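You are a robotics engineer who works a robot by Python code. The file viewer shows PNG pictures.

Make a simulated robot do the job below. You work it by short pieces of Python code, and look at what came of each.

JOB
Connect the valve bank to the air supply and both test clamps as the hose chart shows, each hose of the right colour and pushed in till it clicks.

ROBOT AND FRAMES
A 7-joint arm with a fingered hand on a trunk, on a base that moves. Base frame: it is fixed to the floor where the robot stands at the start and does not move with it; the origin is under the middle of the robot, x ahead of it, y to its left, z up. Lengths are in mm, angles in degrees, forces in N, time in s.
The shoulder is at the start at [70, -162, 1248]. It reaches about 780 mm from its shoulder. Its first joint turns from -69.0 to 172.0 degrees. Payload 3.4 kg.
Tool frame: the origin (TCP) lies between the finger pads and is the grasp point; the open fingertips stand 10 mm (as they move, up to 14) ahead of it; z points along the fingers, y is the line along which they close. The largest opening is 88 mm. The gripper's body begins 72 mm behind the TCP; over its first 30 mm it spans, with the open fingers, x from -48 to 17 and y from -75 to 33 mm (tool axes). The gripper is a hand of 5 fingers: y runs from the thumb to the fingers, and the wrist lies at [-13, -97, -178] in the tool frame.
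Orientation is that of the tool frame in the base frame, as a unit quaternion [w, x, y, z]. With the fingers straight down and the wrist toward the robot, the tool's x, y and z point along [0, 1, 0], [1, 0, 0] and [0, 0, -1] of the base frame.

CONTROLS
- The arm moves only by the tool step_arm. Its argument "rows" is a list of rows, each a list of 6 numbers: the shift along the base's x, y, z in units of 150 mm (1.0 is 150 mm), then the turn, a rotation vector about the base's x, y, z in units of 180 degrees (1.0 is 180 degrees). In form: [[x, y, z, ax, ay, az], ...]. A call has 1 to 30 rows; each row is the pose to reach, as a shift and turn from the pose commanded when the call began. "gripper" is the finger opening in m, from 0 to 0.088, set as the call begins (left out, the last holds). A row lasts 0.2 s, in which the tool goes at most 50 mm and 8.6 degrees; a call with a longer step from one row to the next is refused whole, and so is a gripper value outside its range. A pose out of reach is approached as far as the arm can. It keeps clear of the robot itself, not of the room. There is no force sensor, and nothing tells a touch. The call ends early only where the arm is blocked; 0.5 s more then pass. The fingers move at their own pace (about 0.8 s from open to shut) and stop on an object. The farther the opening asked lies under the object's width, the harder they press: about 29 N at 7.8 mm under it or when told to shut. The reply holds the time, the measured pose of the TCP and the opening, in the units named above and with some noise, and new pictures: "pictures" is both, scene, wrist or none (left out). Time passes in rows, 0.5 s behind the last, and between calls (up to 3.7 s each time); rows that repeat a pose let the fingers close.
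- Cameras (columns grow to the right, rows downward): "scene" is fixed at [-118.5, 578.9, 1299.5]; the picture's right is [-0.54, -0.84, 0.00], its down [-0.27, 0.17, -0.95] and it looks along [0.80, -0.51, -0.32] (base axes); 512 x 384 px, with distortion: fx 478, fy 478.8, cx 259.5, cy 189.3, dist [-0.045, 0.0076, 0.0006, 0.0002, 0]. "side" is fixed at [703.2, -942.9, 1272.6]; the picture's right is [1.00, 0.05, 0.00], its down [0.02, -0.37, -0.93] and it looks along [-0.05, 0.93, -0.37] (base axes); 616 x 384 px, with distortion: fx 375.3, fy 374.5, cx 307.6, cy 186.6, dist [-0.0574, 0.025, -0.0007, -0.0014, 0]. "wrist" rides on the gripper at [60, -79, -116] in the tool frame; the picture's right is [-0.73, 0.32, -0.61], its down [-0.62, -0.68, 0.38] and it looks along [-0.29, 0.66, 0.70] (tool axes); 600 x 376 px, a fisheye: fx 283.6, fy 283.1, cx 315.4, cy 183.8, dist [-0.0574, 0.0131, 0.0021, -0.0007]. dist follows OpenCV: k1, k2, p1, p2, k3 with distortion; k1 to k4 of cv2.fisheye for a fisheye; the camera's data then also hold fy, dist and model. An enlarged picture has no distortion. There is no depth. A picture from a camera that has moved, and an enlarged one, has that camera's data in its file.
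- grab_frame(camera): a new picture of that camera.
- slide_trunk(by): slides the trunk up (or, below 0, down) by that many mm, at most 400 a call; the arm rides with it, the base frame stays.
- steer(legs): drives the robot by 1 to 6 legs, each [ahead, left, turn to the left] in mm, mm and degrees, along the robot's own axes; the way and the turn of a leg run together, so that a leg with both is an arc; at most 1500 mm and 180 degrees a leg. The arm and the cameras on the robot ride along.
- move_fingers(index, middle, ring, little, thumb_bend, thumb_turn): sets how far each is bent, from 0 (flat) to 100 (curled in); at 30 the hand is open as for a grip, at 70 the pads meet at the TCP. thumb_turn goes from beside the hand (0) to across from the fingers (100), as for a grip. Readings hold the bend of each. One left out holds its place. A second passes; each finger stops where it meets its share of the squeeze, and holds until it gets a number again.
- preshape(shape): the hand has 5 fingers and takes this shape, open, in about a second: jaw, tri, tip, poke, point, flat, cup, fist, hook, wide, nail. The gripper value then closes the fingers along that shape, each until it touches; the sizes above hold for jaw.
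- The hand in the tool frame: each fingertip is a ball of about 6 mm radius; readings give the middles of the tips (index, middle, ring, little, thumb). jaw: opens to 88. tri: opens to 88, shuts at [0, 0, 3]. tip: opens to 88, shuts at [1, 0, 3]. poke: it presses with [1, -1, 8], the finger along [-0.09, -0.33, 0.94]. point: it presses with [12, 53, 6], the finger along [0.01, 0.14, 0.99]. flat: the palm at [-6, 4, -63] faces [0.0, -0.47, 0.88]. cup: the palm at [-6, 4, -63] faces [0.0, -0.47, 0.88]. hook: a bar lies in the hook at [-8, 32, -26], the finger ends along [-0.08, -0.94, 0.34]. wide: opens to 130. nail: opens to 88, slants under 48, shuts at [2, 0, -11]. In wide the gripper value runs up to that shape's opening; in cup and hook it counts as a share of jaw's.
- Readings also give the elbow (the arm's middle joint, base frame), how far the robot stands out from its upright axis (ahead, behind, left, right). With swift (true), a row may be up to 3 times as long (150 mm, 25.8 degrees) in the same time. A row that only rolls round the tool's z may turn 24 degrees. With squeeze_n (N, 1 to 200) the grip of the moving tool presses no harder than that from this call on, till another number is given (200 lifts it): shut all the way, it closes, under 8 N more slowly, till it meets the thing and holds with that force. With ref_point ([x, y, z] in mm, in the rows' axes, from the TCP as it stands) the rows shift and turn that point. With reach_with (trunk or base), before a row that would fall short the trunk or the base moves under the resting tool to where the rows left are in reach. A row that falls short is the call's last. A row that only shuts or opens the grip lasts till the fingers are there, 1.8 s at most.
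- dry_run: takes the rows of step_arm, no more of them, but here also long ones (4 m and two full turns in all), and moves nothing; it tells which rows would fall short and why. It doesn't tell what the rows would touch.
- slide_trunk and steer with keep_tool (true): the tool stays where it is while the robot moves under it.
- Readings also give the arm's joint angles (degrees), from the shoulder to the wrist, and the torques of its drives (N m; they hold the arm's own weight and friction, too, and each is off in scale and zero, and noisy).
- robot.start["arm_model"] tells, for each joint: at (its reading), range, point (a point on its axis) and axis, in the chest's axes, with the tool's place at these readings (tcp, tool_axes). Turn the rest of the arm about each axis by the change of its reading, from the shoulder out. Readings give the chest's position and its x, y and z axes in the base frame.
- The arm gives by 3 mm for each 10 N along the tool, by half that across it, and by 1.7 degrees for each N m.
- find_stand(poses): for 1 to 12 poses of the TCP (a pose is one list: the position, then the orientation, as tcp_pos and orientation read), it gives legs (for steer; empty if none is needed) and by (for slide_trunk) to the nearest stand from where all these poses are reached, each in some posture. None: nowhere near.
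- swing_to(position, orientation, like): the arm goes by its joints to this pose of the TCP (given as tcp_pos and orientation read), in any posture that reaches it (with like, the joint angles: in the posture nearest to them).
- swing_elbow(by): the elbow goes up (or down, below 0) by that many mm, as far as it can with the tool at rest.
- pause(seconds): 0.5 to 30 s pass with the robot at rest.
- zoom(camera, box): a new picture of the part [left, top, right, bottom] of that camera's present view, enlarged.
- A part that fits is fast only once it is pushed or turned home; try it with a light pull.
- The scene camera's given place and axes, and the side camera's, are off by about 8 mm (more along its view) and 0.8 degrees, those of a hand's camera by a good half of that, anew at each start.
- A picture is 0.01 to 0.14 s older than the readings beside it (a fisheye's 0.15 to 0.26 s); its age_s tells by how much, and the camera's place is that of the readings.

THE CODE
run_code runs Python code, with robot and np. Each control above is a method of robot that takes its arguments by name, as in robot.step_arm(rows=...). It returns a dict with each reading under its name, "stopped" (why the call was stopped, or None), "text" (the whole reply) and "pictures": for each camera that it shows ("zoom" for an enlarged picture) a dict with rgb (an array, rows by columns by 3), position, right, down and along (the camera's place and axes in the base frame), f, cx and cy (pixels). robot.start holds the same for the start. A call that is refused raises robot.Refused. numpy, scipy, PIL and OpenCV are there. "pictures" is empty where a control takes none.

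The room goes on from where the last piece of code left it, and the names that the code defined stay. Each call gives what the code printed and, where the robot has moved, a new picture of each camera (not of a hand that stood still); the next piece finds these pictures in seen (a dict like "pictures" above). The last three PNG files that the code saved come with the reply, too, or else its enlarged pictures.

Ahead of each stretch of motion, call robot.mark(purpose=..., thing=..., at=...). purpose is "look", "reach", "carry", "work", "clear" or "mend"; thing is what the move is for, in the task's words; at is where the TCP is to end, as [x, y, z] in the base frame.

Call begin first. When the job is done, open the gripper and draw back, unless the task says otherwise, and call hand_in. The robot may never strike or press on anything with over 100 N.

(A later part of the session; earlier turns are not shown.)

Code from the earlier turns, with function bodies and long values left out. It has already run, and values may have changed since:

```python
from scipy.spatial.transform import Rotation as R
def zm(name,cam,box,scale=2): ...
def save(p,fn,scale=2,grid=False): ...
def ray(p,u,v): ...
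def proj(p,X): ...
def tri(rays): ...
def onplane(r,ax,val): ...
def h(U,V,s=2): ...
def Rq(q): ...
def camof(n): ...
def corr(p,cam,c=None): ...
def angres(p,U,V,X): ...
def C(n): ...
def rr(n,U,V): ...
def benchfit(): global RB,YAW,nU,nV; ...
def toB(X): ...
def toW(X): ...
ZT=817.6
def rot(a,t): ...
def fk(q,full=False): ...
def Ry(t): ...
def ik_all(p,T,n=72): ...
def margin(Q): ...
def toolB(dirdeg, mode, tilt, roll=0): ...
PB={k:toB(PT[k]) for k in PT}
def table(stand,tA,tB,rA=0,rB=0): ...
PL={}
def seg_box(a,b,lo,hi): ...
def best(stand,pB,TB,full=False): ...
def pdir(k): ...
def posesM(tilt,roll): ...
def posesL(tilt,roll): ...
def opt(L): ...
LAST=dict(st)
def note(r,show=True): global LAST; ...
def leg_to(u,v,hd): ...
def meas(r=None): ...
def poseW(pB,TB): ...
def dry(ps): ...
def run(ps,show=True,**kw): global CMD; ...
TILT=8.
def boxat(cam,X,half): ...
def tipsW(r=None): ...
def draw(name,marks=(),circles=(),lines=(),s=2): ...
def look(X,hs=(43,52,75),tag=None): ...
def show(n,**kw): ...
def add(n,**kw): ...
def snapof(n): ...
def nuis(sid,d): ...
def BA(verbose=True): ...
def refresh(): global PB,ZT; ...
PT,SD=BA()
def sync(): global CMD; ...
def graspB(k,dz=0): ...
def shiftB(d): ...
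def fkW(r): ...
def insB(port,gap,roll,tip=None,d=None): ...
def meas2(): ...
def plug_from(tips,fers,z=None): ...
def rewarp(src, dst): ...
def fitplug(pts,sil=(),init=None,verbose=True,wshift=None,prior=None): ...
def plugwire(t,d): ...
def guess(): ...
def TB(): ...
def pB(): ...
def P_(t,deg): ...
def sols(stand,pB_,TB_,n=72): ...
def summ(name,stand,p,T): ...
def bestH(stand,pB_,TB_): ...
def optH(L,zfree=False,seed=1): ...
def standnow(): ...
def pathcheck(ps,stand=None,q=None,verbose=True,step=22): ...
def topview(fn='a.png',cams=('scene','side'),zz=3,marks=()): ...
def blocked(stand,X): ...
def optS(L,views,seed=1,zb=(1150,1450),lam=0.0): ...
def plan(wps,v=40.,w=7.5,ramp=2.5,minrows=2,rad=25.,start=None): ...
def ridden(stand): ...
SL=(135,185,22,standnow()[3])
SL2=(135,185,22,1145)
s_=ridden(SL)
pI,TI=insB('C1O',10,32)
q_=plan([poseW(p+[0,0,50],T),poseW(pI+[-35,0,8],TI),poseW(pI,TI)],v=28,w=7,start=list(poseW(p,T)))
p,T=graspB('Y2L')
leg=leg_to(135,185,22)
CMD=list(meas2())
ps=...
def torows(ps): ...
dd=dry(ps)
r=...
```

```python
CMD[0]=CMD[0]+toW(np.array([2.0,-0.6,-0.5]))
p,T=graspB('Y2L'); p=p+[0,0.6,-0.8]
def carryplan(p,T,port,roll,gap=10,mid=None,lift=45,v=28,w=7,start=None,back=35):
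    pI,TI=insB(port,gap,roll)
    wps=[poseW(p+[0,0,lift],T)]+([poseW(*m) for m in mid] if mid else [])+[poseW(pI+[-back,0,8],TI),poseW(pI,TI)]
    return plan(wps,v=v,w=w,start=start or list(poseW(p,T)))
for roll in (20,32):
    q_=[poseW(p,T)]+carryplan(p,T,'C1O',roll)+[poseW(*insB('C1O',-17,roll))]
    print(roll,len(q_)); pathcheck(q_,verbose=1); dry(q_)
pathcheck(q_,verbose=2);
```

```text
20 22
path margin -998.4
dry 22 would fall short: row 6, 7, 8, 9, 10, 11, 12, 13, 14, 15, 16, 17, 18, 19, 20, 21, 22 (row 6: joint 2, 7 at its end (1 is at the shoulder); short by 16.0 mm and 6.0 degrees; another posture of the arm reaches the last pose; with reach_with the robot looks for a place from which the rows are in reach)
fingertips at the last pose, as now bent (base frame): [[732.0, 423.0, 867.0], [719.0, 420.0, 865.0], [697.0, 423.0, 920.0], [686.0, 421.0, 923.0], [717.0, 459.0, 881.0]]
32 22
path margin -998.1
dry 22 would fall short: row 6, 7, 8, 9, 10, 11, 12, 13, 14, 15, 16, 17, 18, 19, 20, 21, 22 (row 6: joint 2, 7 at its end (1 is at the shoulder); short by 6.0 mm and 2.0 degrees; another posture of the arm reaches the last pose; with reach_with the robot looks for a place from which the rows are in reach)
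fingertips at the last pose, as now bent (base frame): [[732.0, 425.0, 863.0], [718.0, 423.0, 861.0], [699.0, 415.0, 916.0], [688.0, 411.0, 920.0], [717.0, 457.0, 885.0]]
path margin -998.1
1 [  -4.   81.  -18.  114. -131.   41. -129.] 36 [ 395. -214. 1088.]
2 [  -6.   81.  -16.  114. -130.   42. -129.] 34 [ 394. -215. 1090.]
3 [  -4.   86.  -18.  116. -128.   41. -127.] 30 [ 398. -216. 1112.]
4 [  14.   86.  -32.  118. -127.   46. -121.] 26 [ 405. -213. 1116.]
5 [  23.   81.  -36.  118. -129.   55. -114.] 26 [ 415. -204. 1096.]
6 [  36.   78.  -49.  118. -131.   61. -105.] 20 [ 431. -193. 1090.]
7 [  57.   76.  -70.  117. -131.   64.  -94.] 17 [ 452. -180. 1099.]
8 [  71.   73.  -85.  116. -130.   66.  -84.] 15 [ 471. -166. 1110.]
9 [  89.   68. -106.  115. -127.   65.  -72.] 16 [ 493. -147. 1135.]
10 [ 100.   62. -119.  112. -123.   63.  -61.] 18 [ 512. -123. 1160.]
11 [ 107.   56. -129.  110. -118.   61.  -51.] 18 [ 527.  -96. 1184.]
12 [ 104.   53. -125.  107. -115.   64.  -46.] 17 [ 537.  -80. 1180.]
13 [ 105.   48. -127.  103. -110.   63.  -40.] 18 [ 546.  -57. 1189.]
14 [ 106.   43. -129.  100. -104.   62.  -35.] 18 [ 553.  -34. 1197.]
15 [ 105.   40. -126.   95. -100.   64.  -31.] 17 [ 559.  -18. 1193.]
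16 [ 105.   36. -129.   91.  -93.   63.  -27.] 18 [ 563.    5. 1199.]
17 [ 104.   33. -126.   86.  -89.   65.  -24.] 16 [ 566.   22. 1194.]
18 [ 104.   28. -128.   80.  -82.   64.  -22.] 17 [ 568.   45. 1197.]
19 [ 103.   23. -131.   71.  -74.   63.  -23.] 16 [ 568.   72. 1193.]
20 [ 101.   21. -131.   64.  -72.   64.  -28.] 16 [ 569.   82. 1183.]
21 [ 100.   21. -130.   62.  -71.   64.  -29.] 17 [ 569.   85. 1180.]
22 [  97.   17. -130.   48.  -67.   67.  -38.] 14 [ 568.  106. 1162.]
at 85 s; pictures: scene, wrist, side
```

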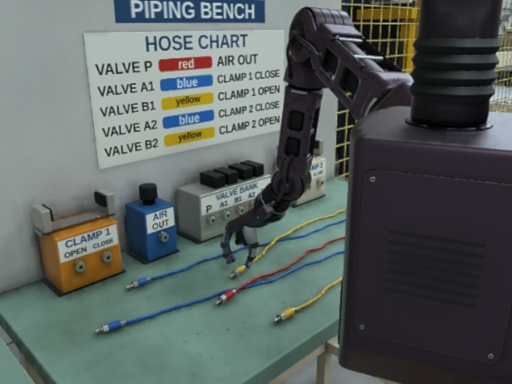

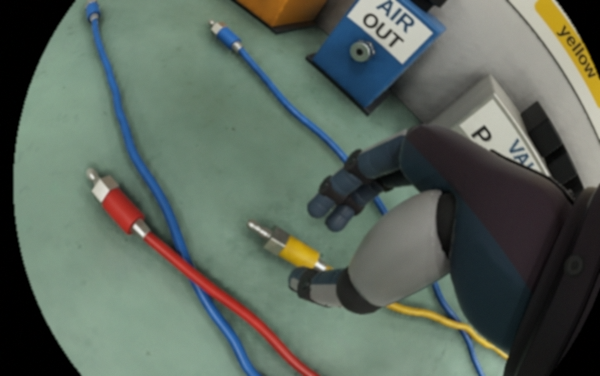

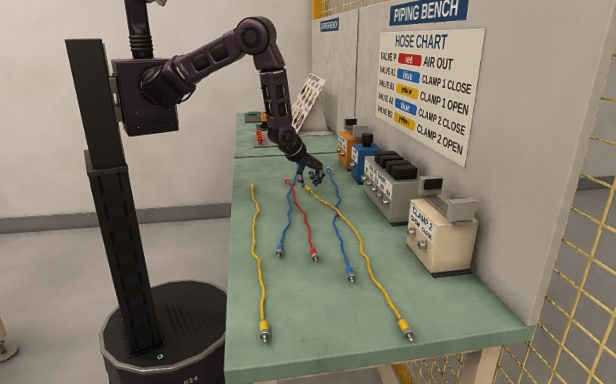

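```python
S=standnow()
for x in sorted(sols(S,pB(),TB(),72),key=lambda x:(np.sign(x[3][5]),x[0])):
    if -30<x[0]<120: print(round(x[0]),round(x[1]),np.round(x[3]),np.round(x[4]))
qa=np.array(LAST['joint angles'])
def jtrace(qa,qb,S,n=13):
    u,v,hd,zs=S; Rh=rot(np.array([0,0,1.]),np.radians(hd)); out=[]
    for t_ in np.linspace(0,1,n):
        p_,T_=fk(qa+(qb-qa)*t_); out.append(Rh@p_+[u,v,zs])
    return np.array(out)
for x in sols(S,p+[0,0,18],T,72):
    if x[3][5]>0 and x[1]>8 and 0<x[0]<110:
        tr=jtrace(qa,x[3],S); print(round(x[0]),np.round(x[3]),'zmin',tr[:,2].min().round(),'zmax',tr[:,2].max().round(),'dev',np.linalg.norm(tr-tr[0],axis=1).max().round(),'dq',np.abs(x[3]-qa).max().round())
```

```text
-26 2 [ 117.   16.  145.  115.  -53.  -52. -138.] [ 551.   65. 1260.]
-1 0 [ -52.  147.  -24.  115.  -49.  -34. -159.] [ 528.  -26. 1280.]
4 4 [ -50.  143.  -22.  115.  -46.  -31. -164.] [ 522.  -44. 1280.]
9 1 [ -49.  140.  -19.  115.  -43.  -27. -171.] [ 515.  -62. 1278.]
19 0 [-45. 132. -15. 115. -31. -22. 172.] [ 500.  -97. 1269.]
24 11 [-44. 129. -13. 115. -23. -20. 161.] [ 492. -113. 1262.]
29 22 [-43. 125. -11. 115. -13. -19. 148.] [ 483. -128. 1254.]
34 25 [-41. 121.  -9. 115.  -2. -18. 133.] [ 475. -143. 1244.]
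39 26 [-40. 117.  -7. 115.  10. -18. 119.] [ 466. -156. 1233.]
44 27 [-39. 113.  -5. 115.  20. -19. 106.] [ 457. -169. 1221.]
49 27 [-39. 109.  -2. 115.  29. -21.  94.] [ 448. -180. 1208.]
54 28 [-38. 106.   1. 115.  36. -24.  84.] [ 440. -189. 1193.]
59 27 [-39. 102.   5. 115.  41. -27.  76.] [ 431. -197. 1178.]
64 24 [-42.  98.  11. 115.  45. -30.  69.] [ 423. -204. 1162.]
69 12 [-54.  94.  26. 115.  48. -33.  63.] [ 414. -210. 1145.]
74 29 [ 55.  88. -80. 115.  50. -36.  58.] [ 406. -213. 1128.]
79 29 [ -0.  85. -22. 115.  52. -40.  53.] [ 399. -215. 1110.]
84 29 [ -9.  82. -10. 115.  52. -43.  49.] [ 392. -216. 1092.]
89 29 [-12.  78.  -4. 115.  53. -47.  45.] [ 385. -215. 1074.]
94 29 [-13.  74.  -0. 115.  53. -51.  42.] [ 379. -212. 1056.]
99 27 [-12.  70.   3. 115.  53. -54.  38.] [ 374. -208. 1038.]
104 23 [-12.  66.   5. 115.  53. -58.  35.] [ 369. -202. 1020.]
109 20 [-11.  62.   7. 115.  52. -61.  32.] [ 365. -195. 1003.]
114 16 [ -9.  58.  10. 115.  51. -65.  29.] [ 361. -186.  986.]
119 13 [ -8.  55.  12. 115.  50. -68.  26.] [ 358. -176.  969.]
-26 2 [117.  16. 145. 115. 127.  52.  42.] [ 551.   65. 1260.]
-1 0 [-52. 147. -24. 115. 131.  34.  21.] [ 528.  -26. 1280.]
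4 4 [-50. 143. -22. 115. 134.  31.  16.] [ 522.  -44. 1280.]
9 7 [-49. 140. -19. 115. 137.  27.   9.] [ 515.  -62. 1278.]
14 11 [-47. 136. -17. 115. 142.  25.   1.] [ 507.  -80. 1274.]
19 15 [-45. 132. -15. 115. 149.  22.  -8.] [ 500.  -97. 1269.]
24 7 [-44. 129. -13. 115. 157.  20. -19.] [ 492. -113. 1262.]
44 4 [ -39.  113.   -5.  115. -160.   19.  -74.] [ 457. -169. 1221.]
49 13 [ -39.  109.   -2.  115. -151.   21.  -86.] [ 448. -180. 1208.]
54 20 [ -38.  106.    1.  115. -144.   24.  -96.] [ 440. -189. 1193.]
59 25 [ -39.  102.    5.  115. -139.   27. -104.] [ 431. -197. 1178.]
64 24 [ -42.   98.   11.  115. -135.   30. -111.] [ 423. -204. 1162.]
69 12 [ -54.   94.   26.  115. -132.   33. -117.] [ 414. -210. 1145.]
74 29 [  55.   88.  -80.  115. -130.   36. -122.] [ 406. -213. 1128.]
79 29 [  -0.   85.  -22.  115. -128.   40. -127.] [ 399. -215. 1110.]
84 29 [  -9.   82.  -10.  115. -128.   43. -131.] [ 392. -216. 1092.]
89 29 [ -12.   78.   -4.  115. -127.   47. -135.] [ 385. -215. 1074.]
94 29 [ -13.   74.   -0.  115. -127.   51. -138.] [ 379. -212. 1056.]
99 27 [ -12.   70.    3.  115. -127.   54. -142.] [ 374. -208. 1038.]
104 23 [ -12.   66.    5.  115. -127.   58. -145.] [ 369. -202. 1020.]
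109 20 [ -11.   62.    7.  115. -128.   61. -148.] [ 365. -195. 1003.]
114 16 [  -9.   58.   10.  115. -129.   65. -151.] [ 361. -186.  986.]
119 13 [  -8.   55.   12.  115. -130.   68. -154.] [ 358. -176.  969.]
74 [  51.   88.  -76.  115. -130.   37. -122.] zmin 842.0 zmax 893.0 dev 106.0 dq 101.0
79 [  -2.   85.  -20.  115. -129.   40. -126.] zmin 846.0 zmax 859.0 dev 53.0 dq 84.0
84 [ -10.   82.   -9.  115. -128.   44. -130.] zmin 845.0 zmax 852.0 dev 56.0 dq 83.0
89 [ -13.   78.   -3.  115. -128.   47. -134.] zmin 845.0 zmax 850.0 dev 59.0 dq 83.0
94 [ -13.   74.    0.  115. -127.   51. -138.] zmin 845.0 zmax 849.0 dev 62.0 dq 83.0
99 [ -13.   70.    3.  115. -127.   54. -141.] zmin 846.0 zmax 849.0 dev 64.0 dq 85.0
104 [ -12.   66.    5.  115. -128.   58. -145.] zmin 846.0 zmax 849.0 dev 65.0 dq 89.0
109 [ -11.   62.    8.  115. -128.   61. -148.] zmin 846.0 zmax 849.0 dev 66.0 dq 92.0
14 [-47. 136. -17. 115. 143.  25.   0.] zmin 827.0 zmax 849.0 dev 62.0 dq 188.0
19 [-45. 132. -15. 115. 149.  22.  -9.] zmin 828.0 zmax 849.0 dev 58.0 dq 194.0
49 [ -38.  109.   -2.  115. -152.   22.  -85.] zmin 834.0 zmax 849.0 dev 75.0 dq 107.0
54 [ -38.  105.    1.  115. -145.   24.  -95.] zmin 835.0 zmax 849.0 dev 75.0 dq 100.0
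59 [ -39.  102.    4.  115. -139.   27. -104.] zmin 835.0 zmax 849.0 dev 77.0 dq 95.0
64 [ -42.   98.   10.  115. -136.   30. -110.] zmin 833.0 zmax 849.0 dev 84.0 dq 91.0
69 [ -54.   94.   25.  115. -133.   33. -116.] zmin 826.0 zmax 849.0 dev 105.0 dq 88.0
at 85 s; pictures: none, as the robot has not moved
```

```python
def quat(r_):
    x,y,z,w=r_.as_quat(); return [float(w),float(x),float(y),float(z)]
ph=p+[0,0,42]
cand=[x for x in sols(S,ph,T,144) if x[3][5]>0 and 78<x[0]<90 and x[1]>20]
x=min(cand,key=lambda x:abs(x[3][1]-84)); qb=x[3]; print(np.round(qb))
Rh=rot(np.array([0,0,1.]),np.radians(S[2])); tp=np.array(LAST['fingertips'])
for t_ in np.linspace(0,1,9):
    p_,T_=fk(qa+(qb-qa)*t_); W_=(p_+tp@T_.T)@Rh.T+[S[0],S[1],S[3]]; print(np.round(W_[W_[:,2].argmin()]),end=' ')
pw,rw=poseW(ph,T)
r=note(robot.swing_to(position=[float(a) for a in pw],orientation=quat(rw),like=[float(a) for a in qb])); print(r['text'])
CMD=[pw,rw]; print(toB(meas2()[0]-CMD[0]))
for roll in (20,32):
    q_=[poseW(p,T)]+carryplan(p,T,'C1O',roll)+[poseW(*insB('C1O',-17,roll))]
    print(roll,len(q_)); pathcheck(q_,verbose=1); dry(q_)
```

```text
[ -18.   85.    1.  117. -125.   44. -130.]
[686.  10. 844.] [663.  26. 841.] [644.  37. 842.] [632.  44. 844.] [627.  46. 846.] [631.  44. 848.] [643.  37. 852.] [662.  27. 858.] [685.  12. 868.] t 87.7 stopped None tcpB [663.1   13.77 873.6 ] w 27.7 q [-22.2, 85.9, 4.6, 117.7, -124.8, 43.7, -128.9]
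time_s: 87.7
tcp_pos: [644.1, 158.2, 873.6]
orientation: [-0.059, 0.528, 0.846, 0.038]
width: 27.7
shape: tri
bend: [57.0, 57.0, 95.0, 96.0, 57.0, 100.0]
fingertips: [[7.4, 20.4, 3.9], [-6.9, 19.8, 3.8], [-20.4, -5.4, -47.2], [-31.0, -7.3, -52.1], [0.2, -21.1, 3.5]]
joint angles: [-22.2, 85.9, 4.6, 117.7, -124.8, 43.7, -128.9]
joint torques: [5.86, 9.58, 5.95, 0.77, -0.23, -0.56, 0.06]
elbow: [427.5, -127.0, 1116.5]
trunk travel left (down, up): [-632.0, 308.0]
robot x, y, heading: [92.7, 211.7, 34.1]
stands out: [476.0, 261.0, 261.0, 537.0]
chest position: [93.7, 210.9, 1144.4]
chest axes: [[0.8275, 0.5615, -0.0001], [-0.5615, 0.8275, 0.0024], [0.0014, -0.0019, 1.0]]
[-0.22 -0.01  0.23]
20 22
path margin 5.5
dry 22 every row is in reach
fingertips at the last pose, as now bent (base frame): [[733.0, 423.0, 868.0], [719.0, 420.0, 866.0], [697.0, 423.0, 920.0], [687.0, 421.0, 924.0], [718.0, 459.0, 882.0]]
32 22
path margin 14.3
dry 22 every row is in reach
fingertips at the last pose, as now bent (base frame): [[733.0, 425.0, 863.0], [719.0, 423.0, 862.0], [699.0, 415.0, 917.0], [689.0, 411.0, 920.0], [718.0, 457.0, 885.0]]
at 88 s; pictures: scene, wrist, side
```

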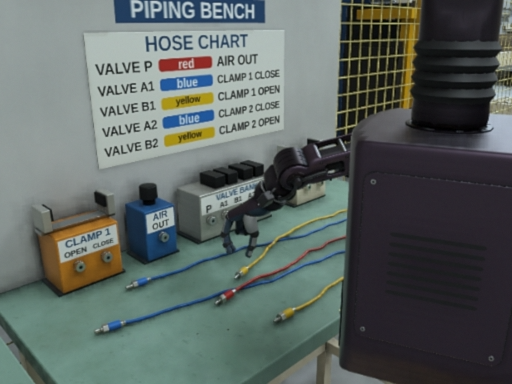

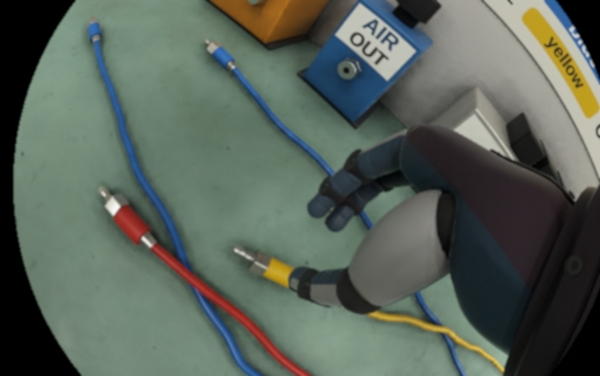

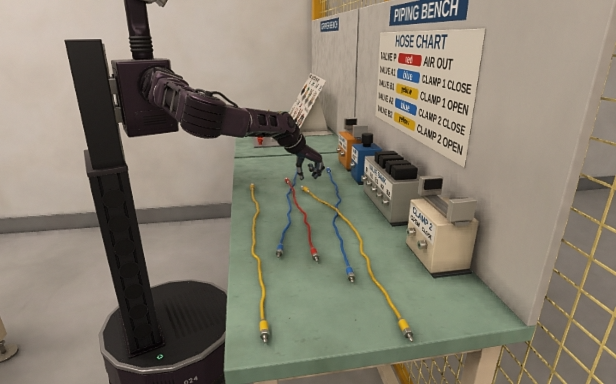

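```python
n=look(toW([655,20,829]),hs=(50,52,85)); show(n); print(n)
```

```text
20
at 88 s; pictures: a.png, b.png, c.png
```

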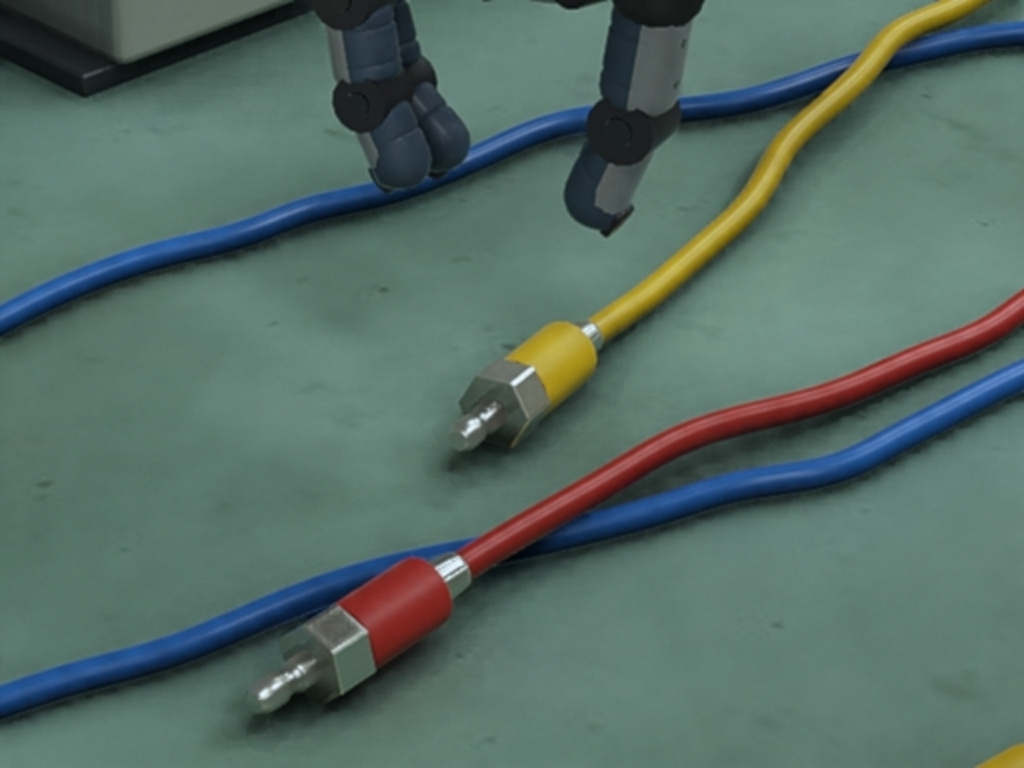

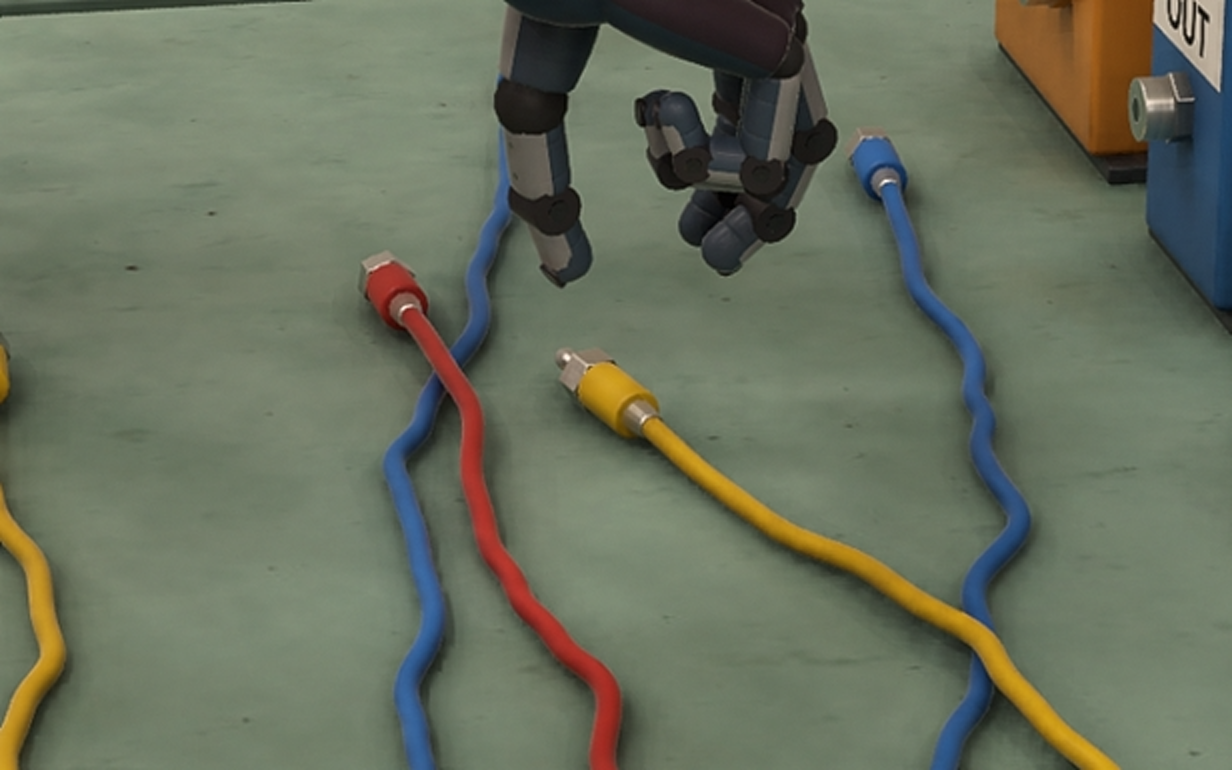

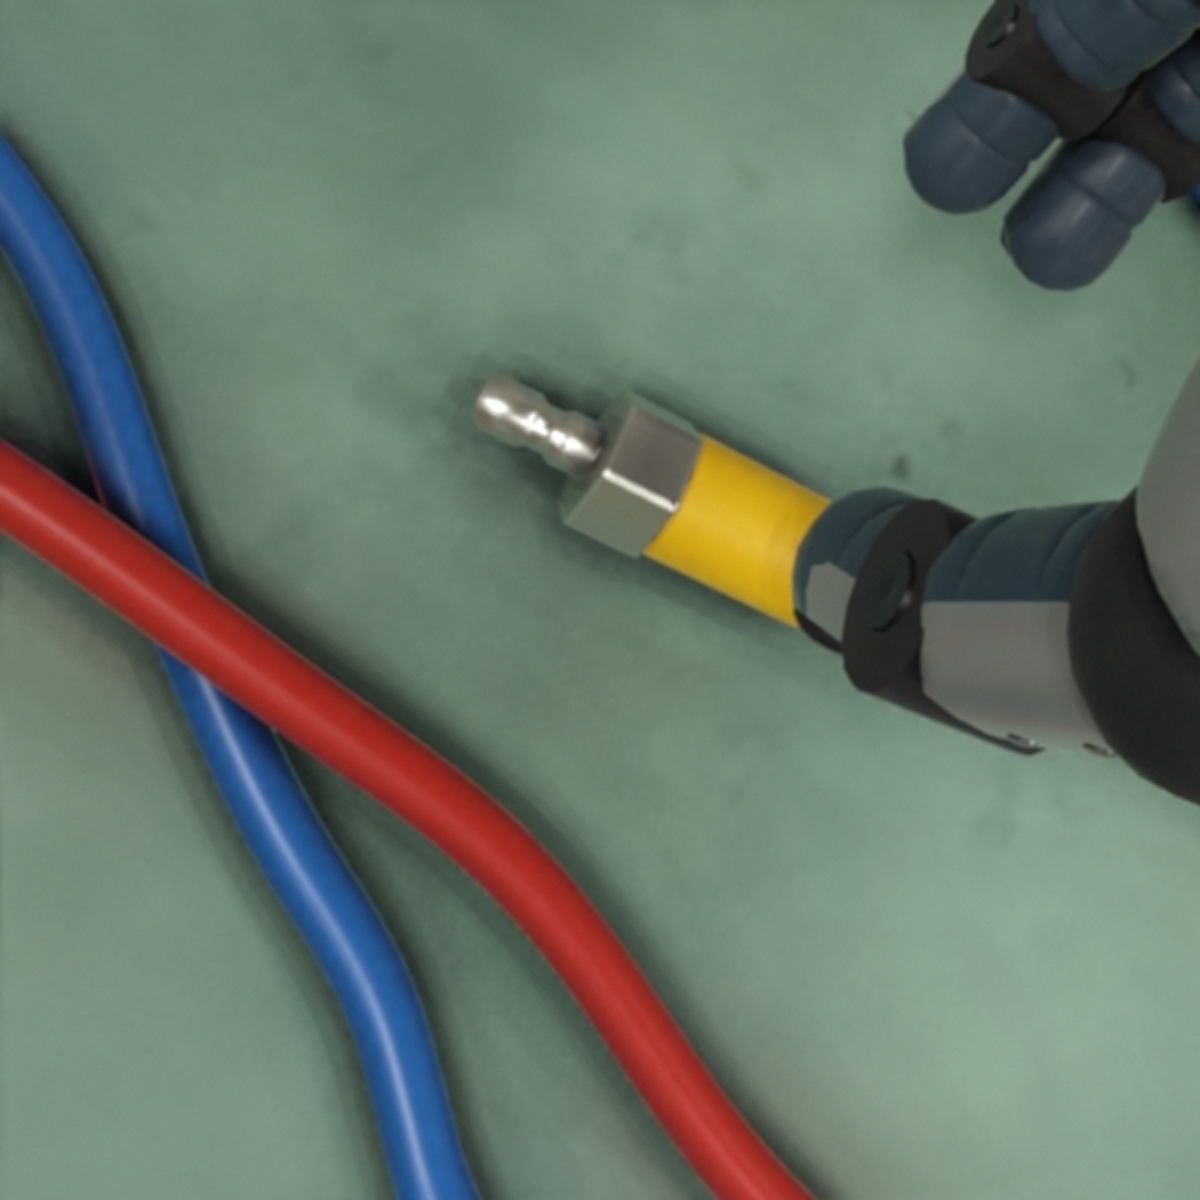

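```python
t,d,ws=fitplug([('c20',456,441,0),('c20',599,330,52),('s20',649,421,52),('w20',483,398,0),('s20',562,357,0)],[('w20',705,437),('w20',825,497),('w20',648,555),('w20',790,622)],PL['Y2L'])
PL['Y2L']=(t,d)
GD=33.
def graspB(k,dz=0):
    t,d=PL[k]; d=d*[1,1,0]; d=d/np.linalg.norm(d); p=t-GD*d; p[2]=ZT+10.1+dz
    T=toolB(pdir(k),'A',TILT)
    return p+0.6*T[:,1],T
def pick(k,sq=9,above=14,off=(0,0,0)):
    p,T=graspB(k); p=p+off
    h_=pB()[2]-p[2]
    ps=plan([poseW(p+[0,0,min(above,0.7*h_)],T),poseW(p,T)],v=13,w=4,rad=5,ramp=1.2)
    r=run(ps)
    r=run([shiftB([0,0,0])],gripper=0.0,squeeze_n=sq); print(r['fingertips'])
    r=run([shiftB([0,0,4]),shiftB([0,0,12]),shiftB([0,0,20])]); print(r['fingertips'])
    n=look(meas()[0]+[0,0,-3],hs=(43,52,60)); show(n); print('look',n)
    return r
r=pick('Y2L')
```

```text
tip [645.49  42.38 829.45] yaw,pitch [107.07  -0.21] wshift [-1.74  0.25  1.08] sd [0.25 0.28 0.28 0.33 0.44] maxres 2.4
t 88.9 stopped None tcpB [655.7   10.92 832.2 ] w 27.7 q [-17.7, 80.2, -3.4, 114.4, -126.5, 40.2, -136.7]
  err pos [-0.05 -0.09  1.26] rot [ 0.29 -0.   -0.12]
t 90.2 stopped None tcpB [655.34  10.69 831.9 ] w 8.3 q [-17.9, 80.2, -3.3, 114.5, -126.6, 40.2, -136.6]
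  err pos [-0.41 -0.32  0.96] rot [ 0.29 -0.   -0.12]
[[8.6, 7.5, 3.7], [-7.9, 9.8, 2.8], [-19.6, -5.7, -49.0], [-29.5, -6.6, -52.2], [-0.7, -12.9, 2.5]]
t 91.3 stopped None tcpB [657.17  10.18 849.8 ] w 8.1 q [-24.1, 82.9, 4.3, 116.1, -124.1, 40.8, -135.8]
  err pos [ 1.43 -0.83 -1.14] rot [ 0.29 -0.   -0.12]
[[6.6, 8.1, 3.9], [-7.9, 9.8, 2.8], [-20.9, -5.9, -54.0], [-30.7, -5.7, -57.9], [-0.7, -12.9, 2.5]]
look 21
at 91 s; pictures: scene, wrist, side, a.png, b.png, c.png
```

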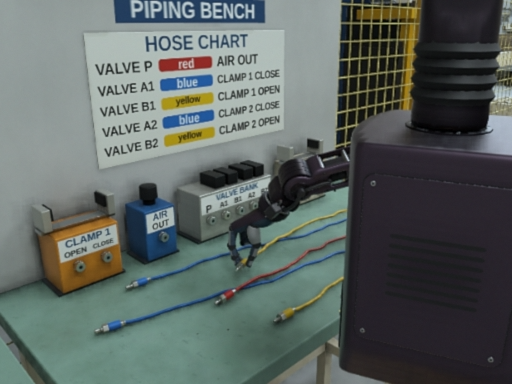

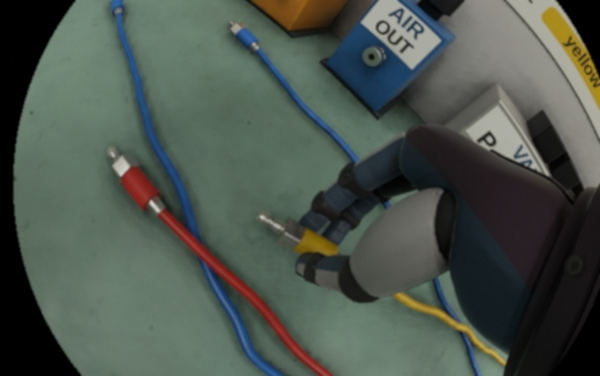

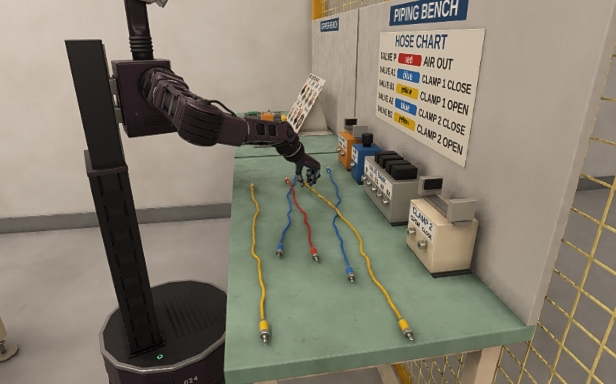

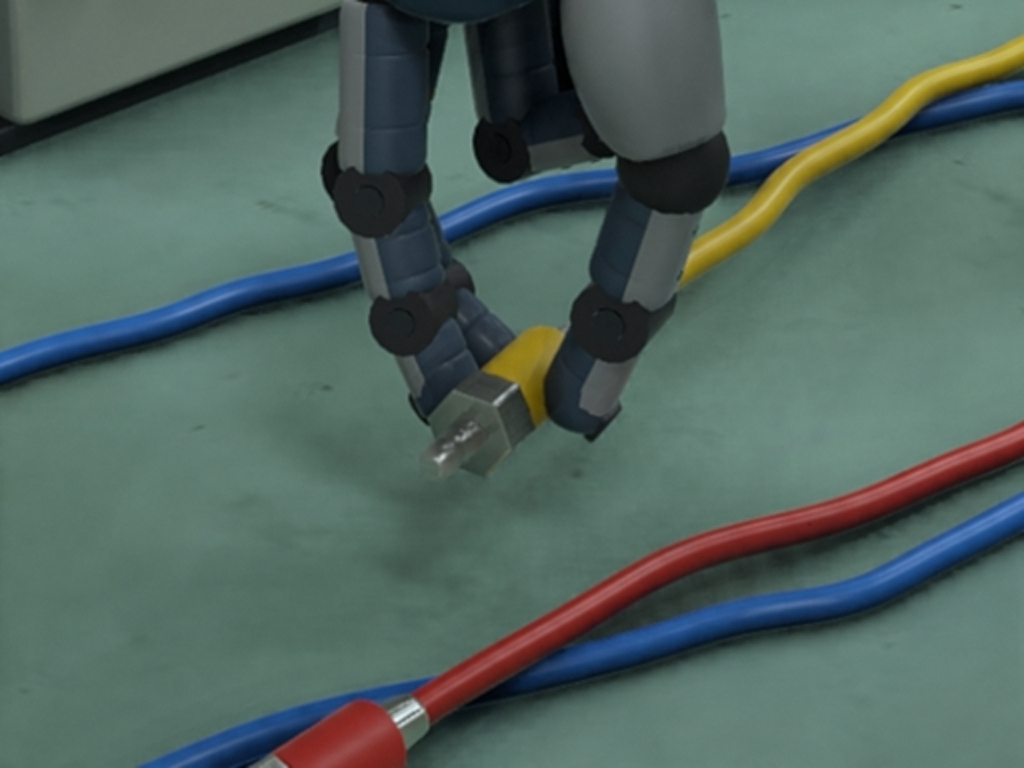

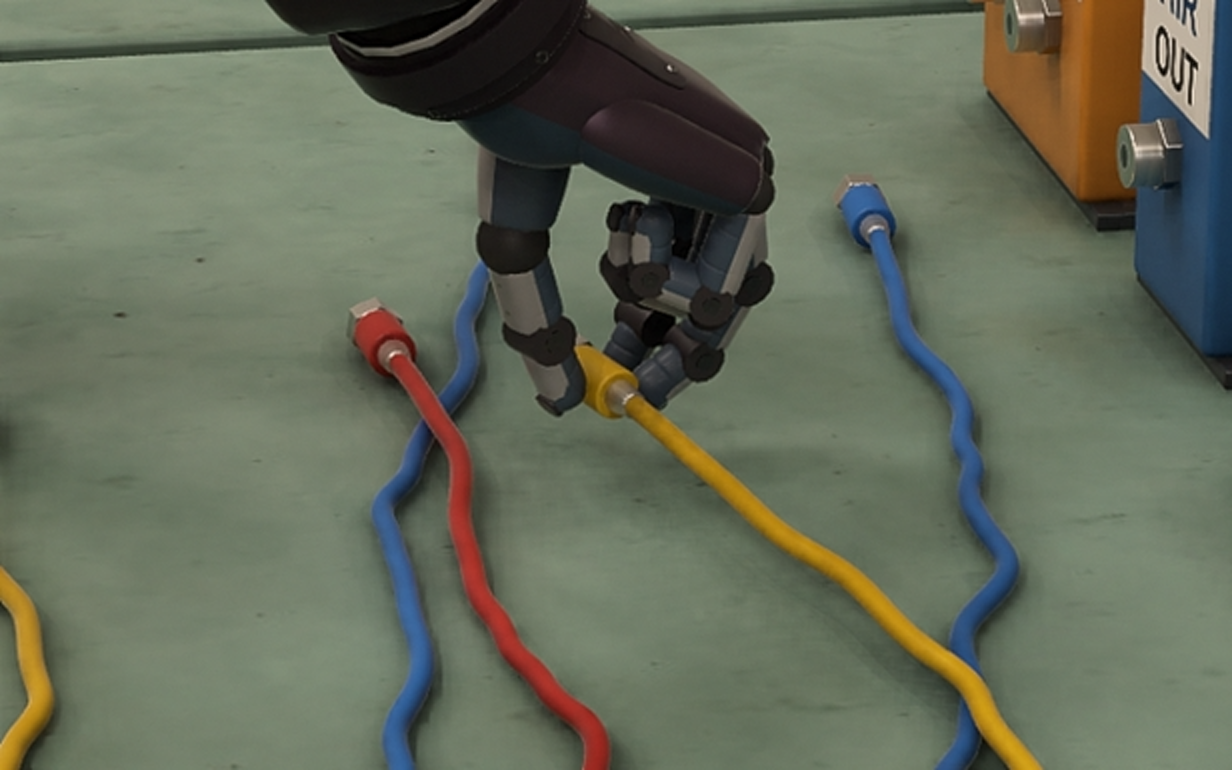

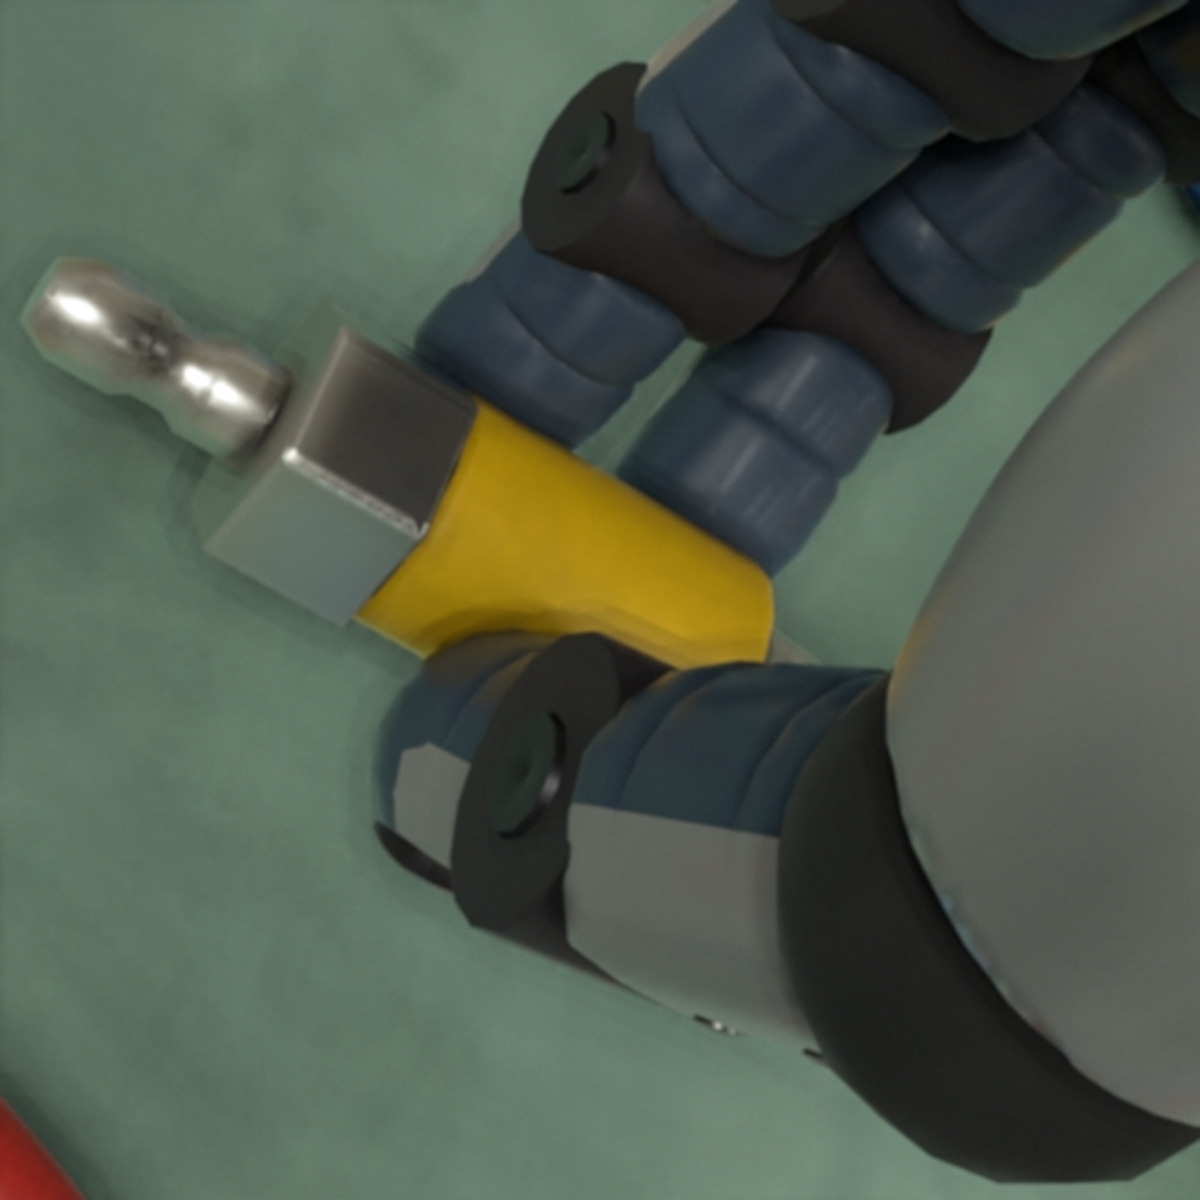

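```python
TIP0=np.array([32.8,-3.6,7.0]); DH=np.array([0.987,-0.05,0.15]); DH/=np.linalg.norm(DH)
pI,TI=insB('C1O',10,26,TIP0,DH)
robot.mark(purpose='carry',thing='yellow hose plug to Clamp 1 OPEN',at=[float(x) for x in toW(pI+[24,0,0])])
ps=plan([poseW(pB()+[0,10,25],TB()),poseW([700,215,885],toolB(52,'A',8,18)),poseW(pI+[-24,0,4],TI),poseW(pI,TI)],v=26,w=7,rad=30)
pathcheck(ps); dd=dry(ps+[poseW(pI+[28,0,0],TI)])
if 'every row' in dd['text']:
    r=run(ps); print(r['fingertips'],toB(np.array(r['elbow'])))
    n=look(PT['C1O']-nU*22,hs=(50,52,75)); show(n,marks=[PT['C1O']]); print(n)
```

```text
path margin 4.5
dry 21 every row is in reach
fingertips at the last pose, as now bent (base frame): [[731.0, 434.0, 871.0], [716.0, 431.0, 869.0], [698.0, 417.0, 925.0], [688.0, 415.0, 928.0], [721.0, 451.0, 881.0]]
t 96.8 stopped None tcpB [773.48 271.29 878.1 ] w 7.0 q [90.9, 21.0, -108.9, 56.4, -89.9, 81.9, -25.4]
  err pos [0.51 0.52 0.95] rot [-0.22 -0.09 -0.01]
[[6.5, 7.2, 3.9], [-6.3, 10.6, 3.8], [-20.9, -3.3, -54.9], [-31.9, -5.6, -59.2], [-0.8, -12.6, 2.2]] [ 572.43   94.92 1140.1 ]
22
at 97 s; pictures: scene, wrist, side, a.png, b.png, c.png
```

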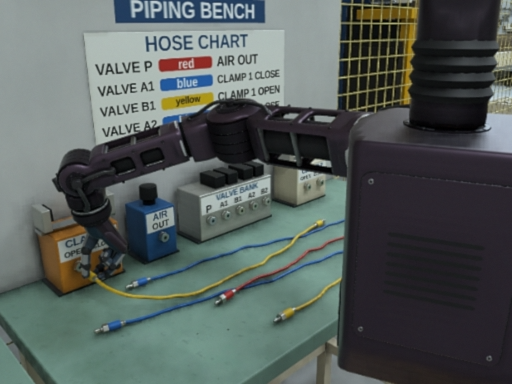

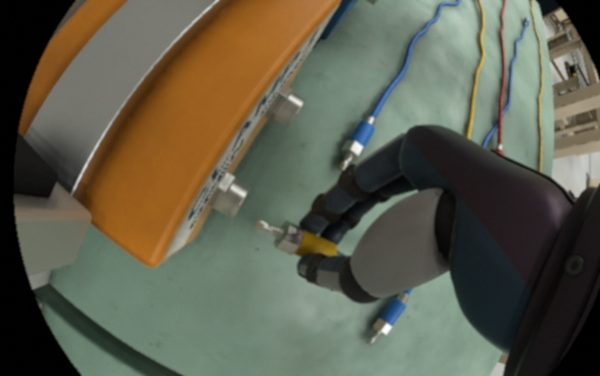

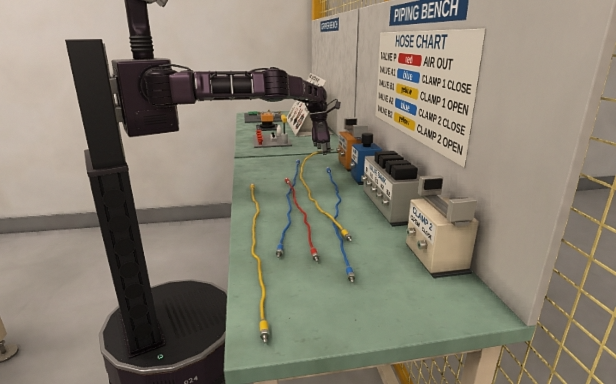

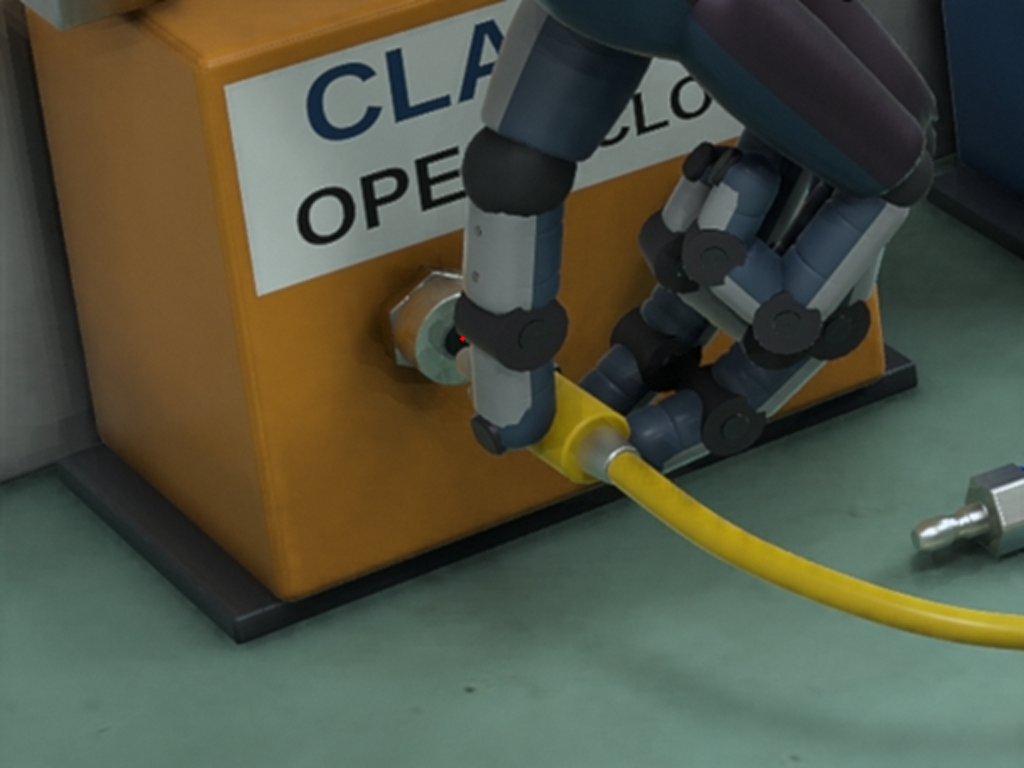

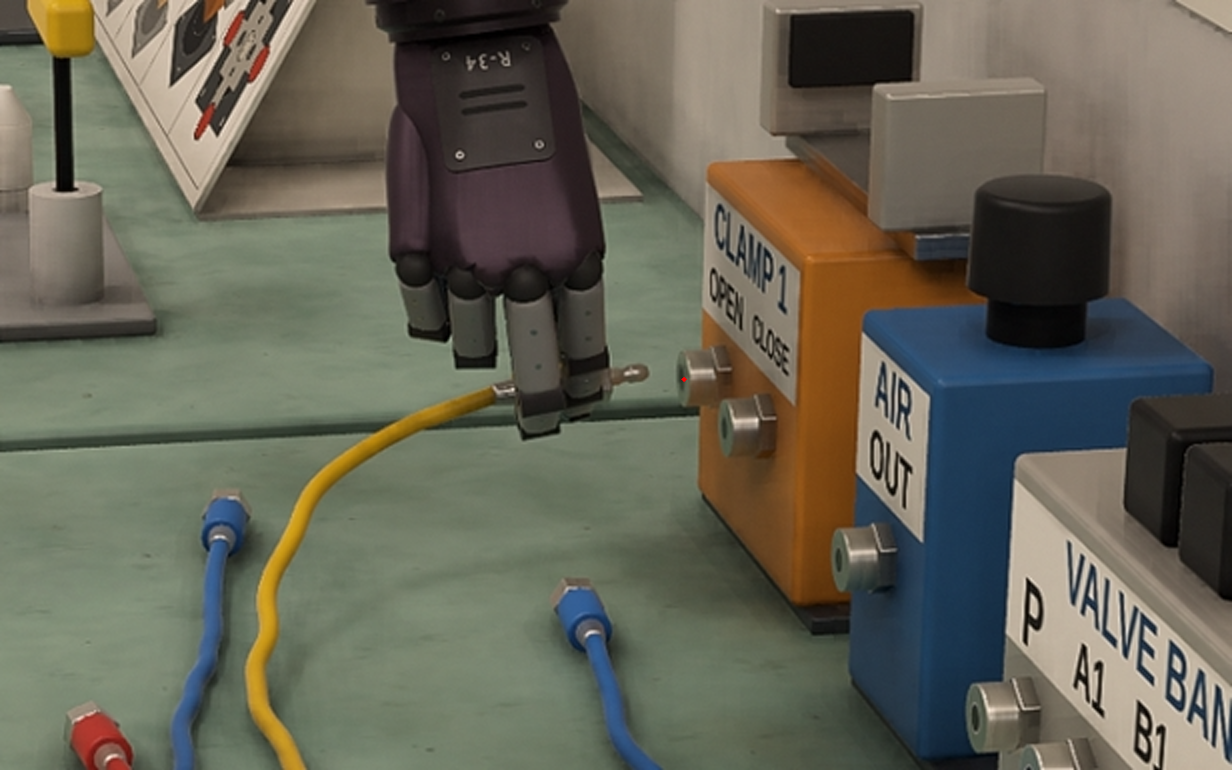

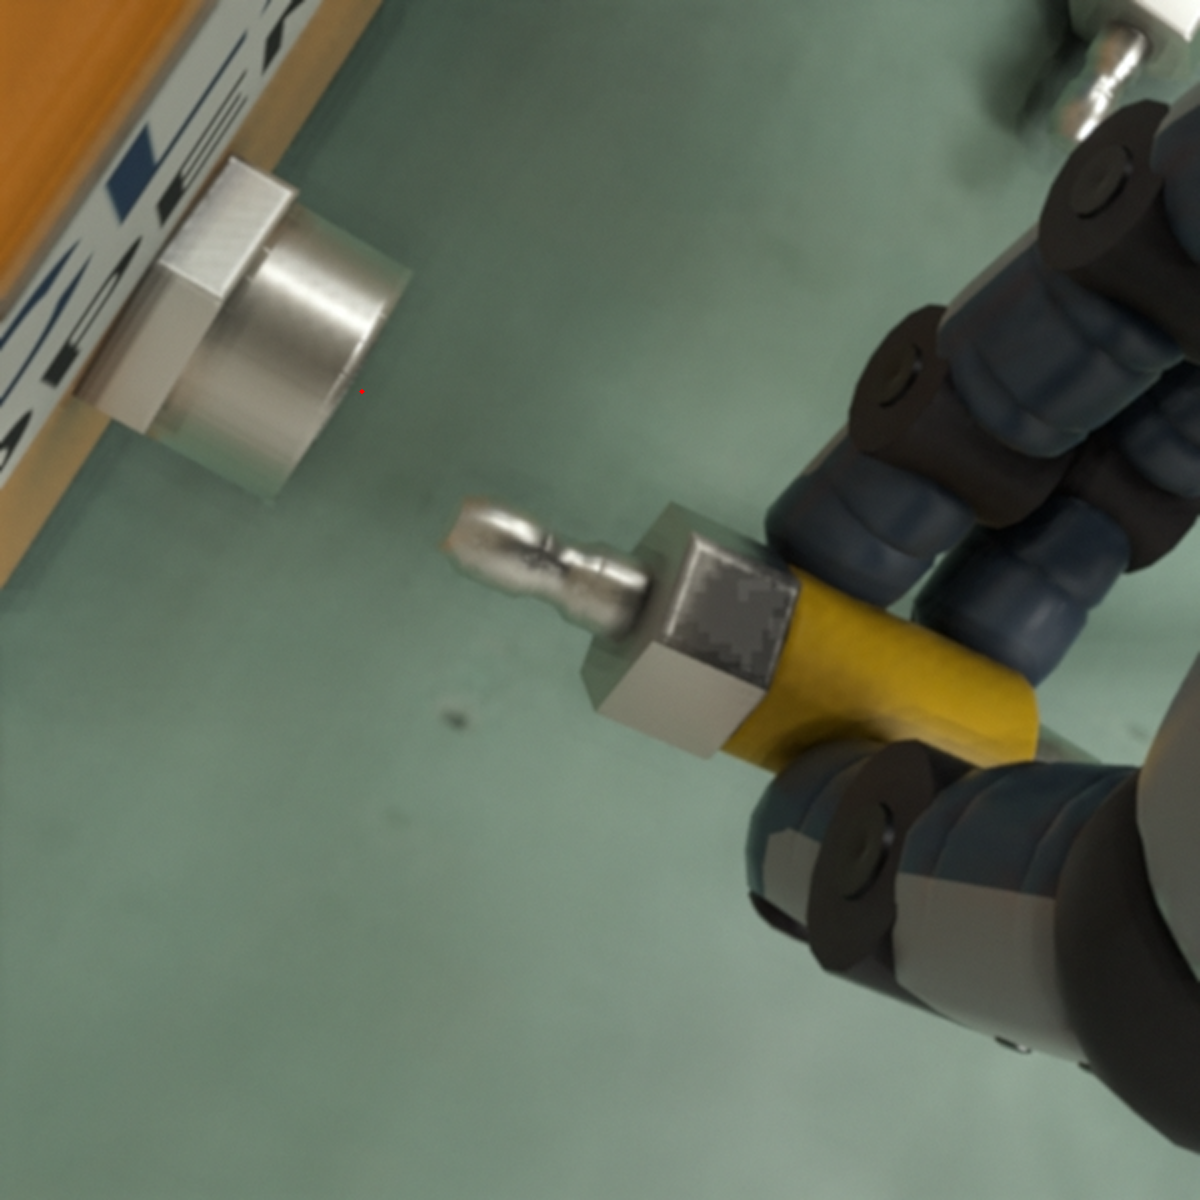

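```python
t,d,ws=fitplug([('w22',456,522,0),('s22',648,372,0),('s22',496,395,52),('c22',622,465,52),('w22',341,386,'C1O'),('w22',640,605,14)],[('w22',800,572),('w22',1030,682),('w22',728,753),('w22',772,770)],guess())
print(t-PB['C1O'],'in tool',TB().T@(t-pB()),TB().T@d)
show(22,lines=plugwire(t,d))
def alignplan(t,d,port,gap,frac=1.0,off=(0,0,0)):
    rv=R.align_vectors([[1,0,0]],[d])[0].as_rotvec()*frac; Rm=R.from_rotvec(rv).as_matrix()
    return PB[port]+[-gap,0,0]+np.array(off)+Rm@(pB()-t),Rm@TB()
pa,Ta=alignplan(t,d,'C1O',3)
ps=plan([poseW(pa,Ta)],v=5,w=3,ramp=1); dry(ps+[poseW(pa+[10,0,0],Ta),poseW(pa+[22,0,0],Ta)]); pathcheck(ps+[poseW(pa+[10,0,0],Ta),poseW(pa+[22,0,0],Ta)]);
```

```text
tip [805.84 277.37 878.  ] yaw,pitch [4.76 4.35] wshift [-0.94 -0.46  0.64] sd [0.19 0.29 0.36 0.36 0.51] maxres 2.2
[-10.74   4.01   1.79] in tool [31.83 -7.94  7.  ] [ 0.98 -0.16  0.12]
dry 6 every row is in reach
fingertips at the last pose, as now bent (base frame): [[731.0, 434.0, 872.0], [718.0, 431.0, 870.0], [702.0, 417.0, 928.0], [692.0, 416.0, 932.0], [722.0, 450.0, 881.0]]
path margin -5.3
at 97 s; pictures: scene, wrist, side, a.png, b.png, c.png
```

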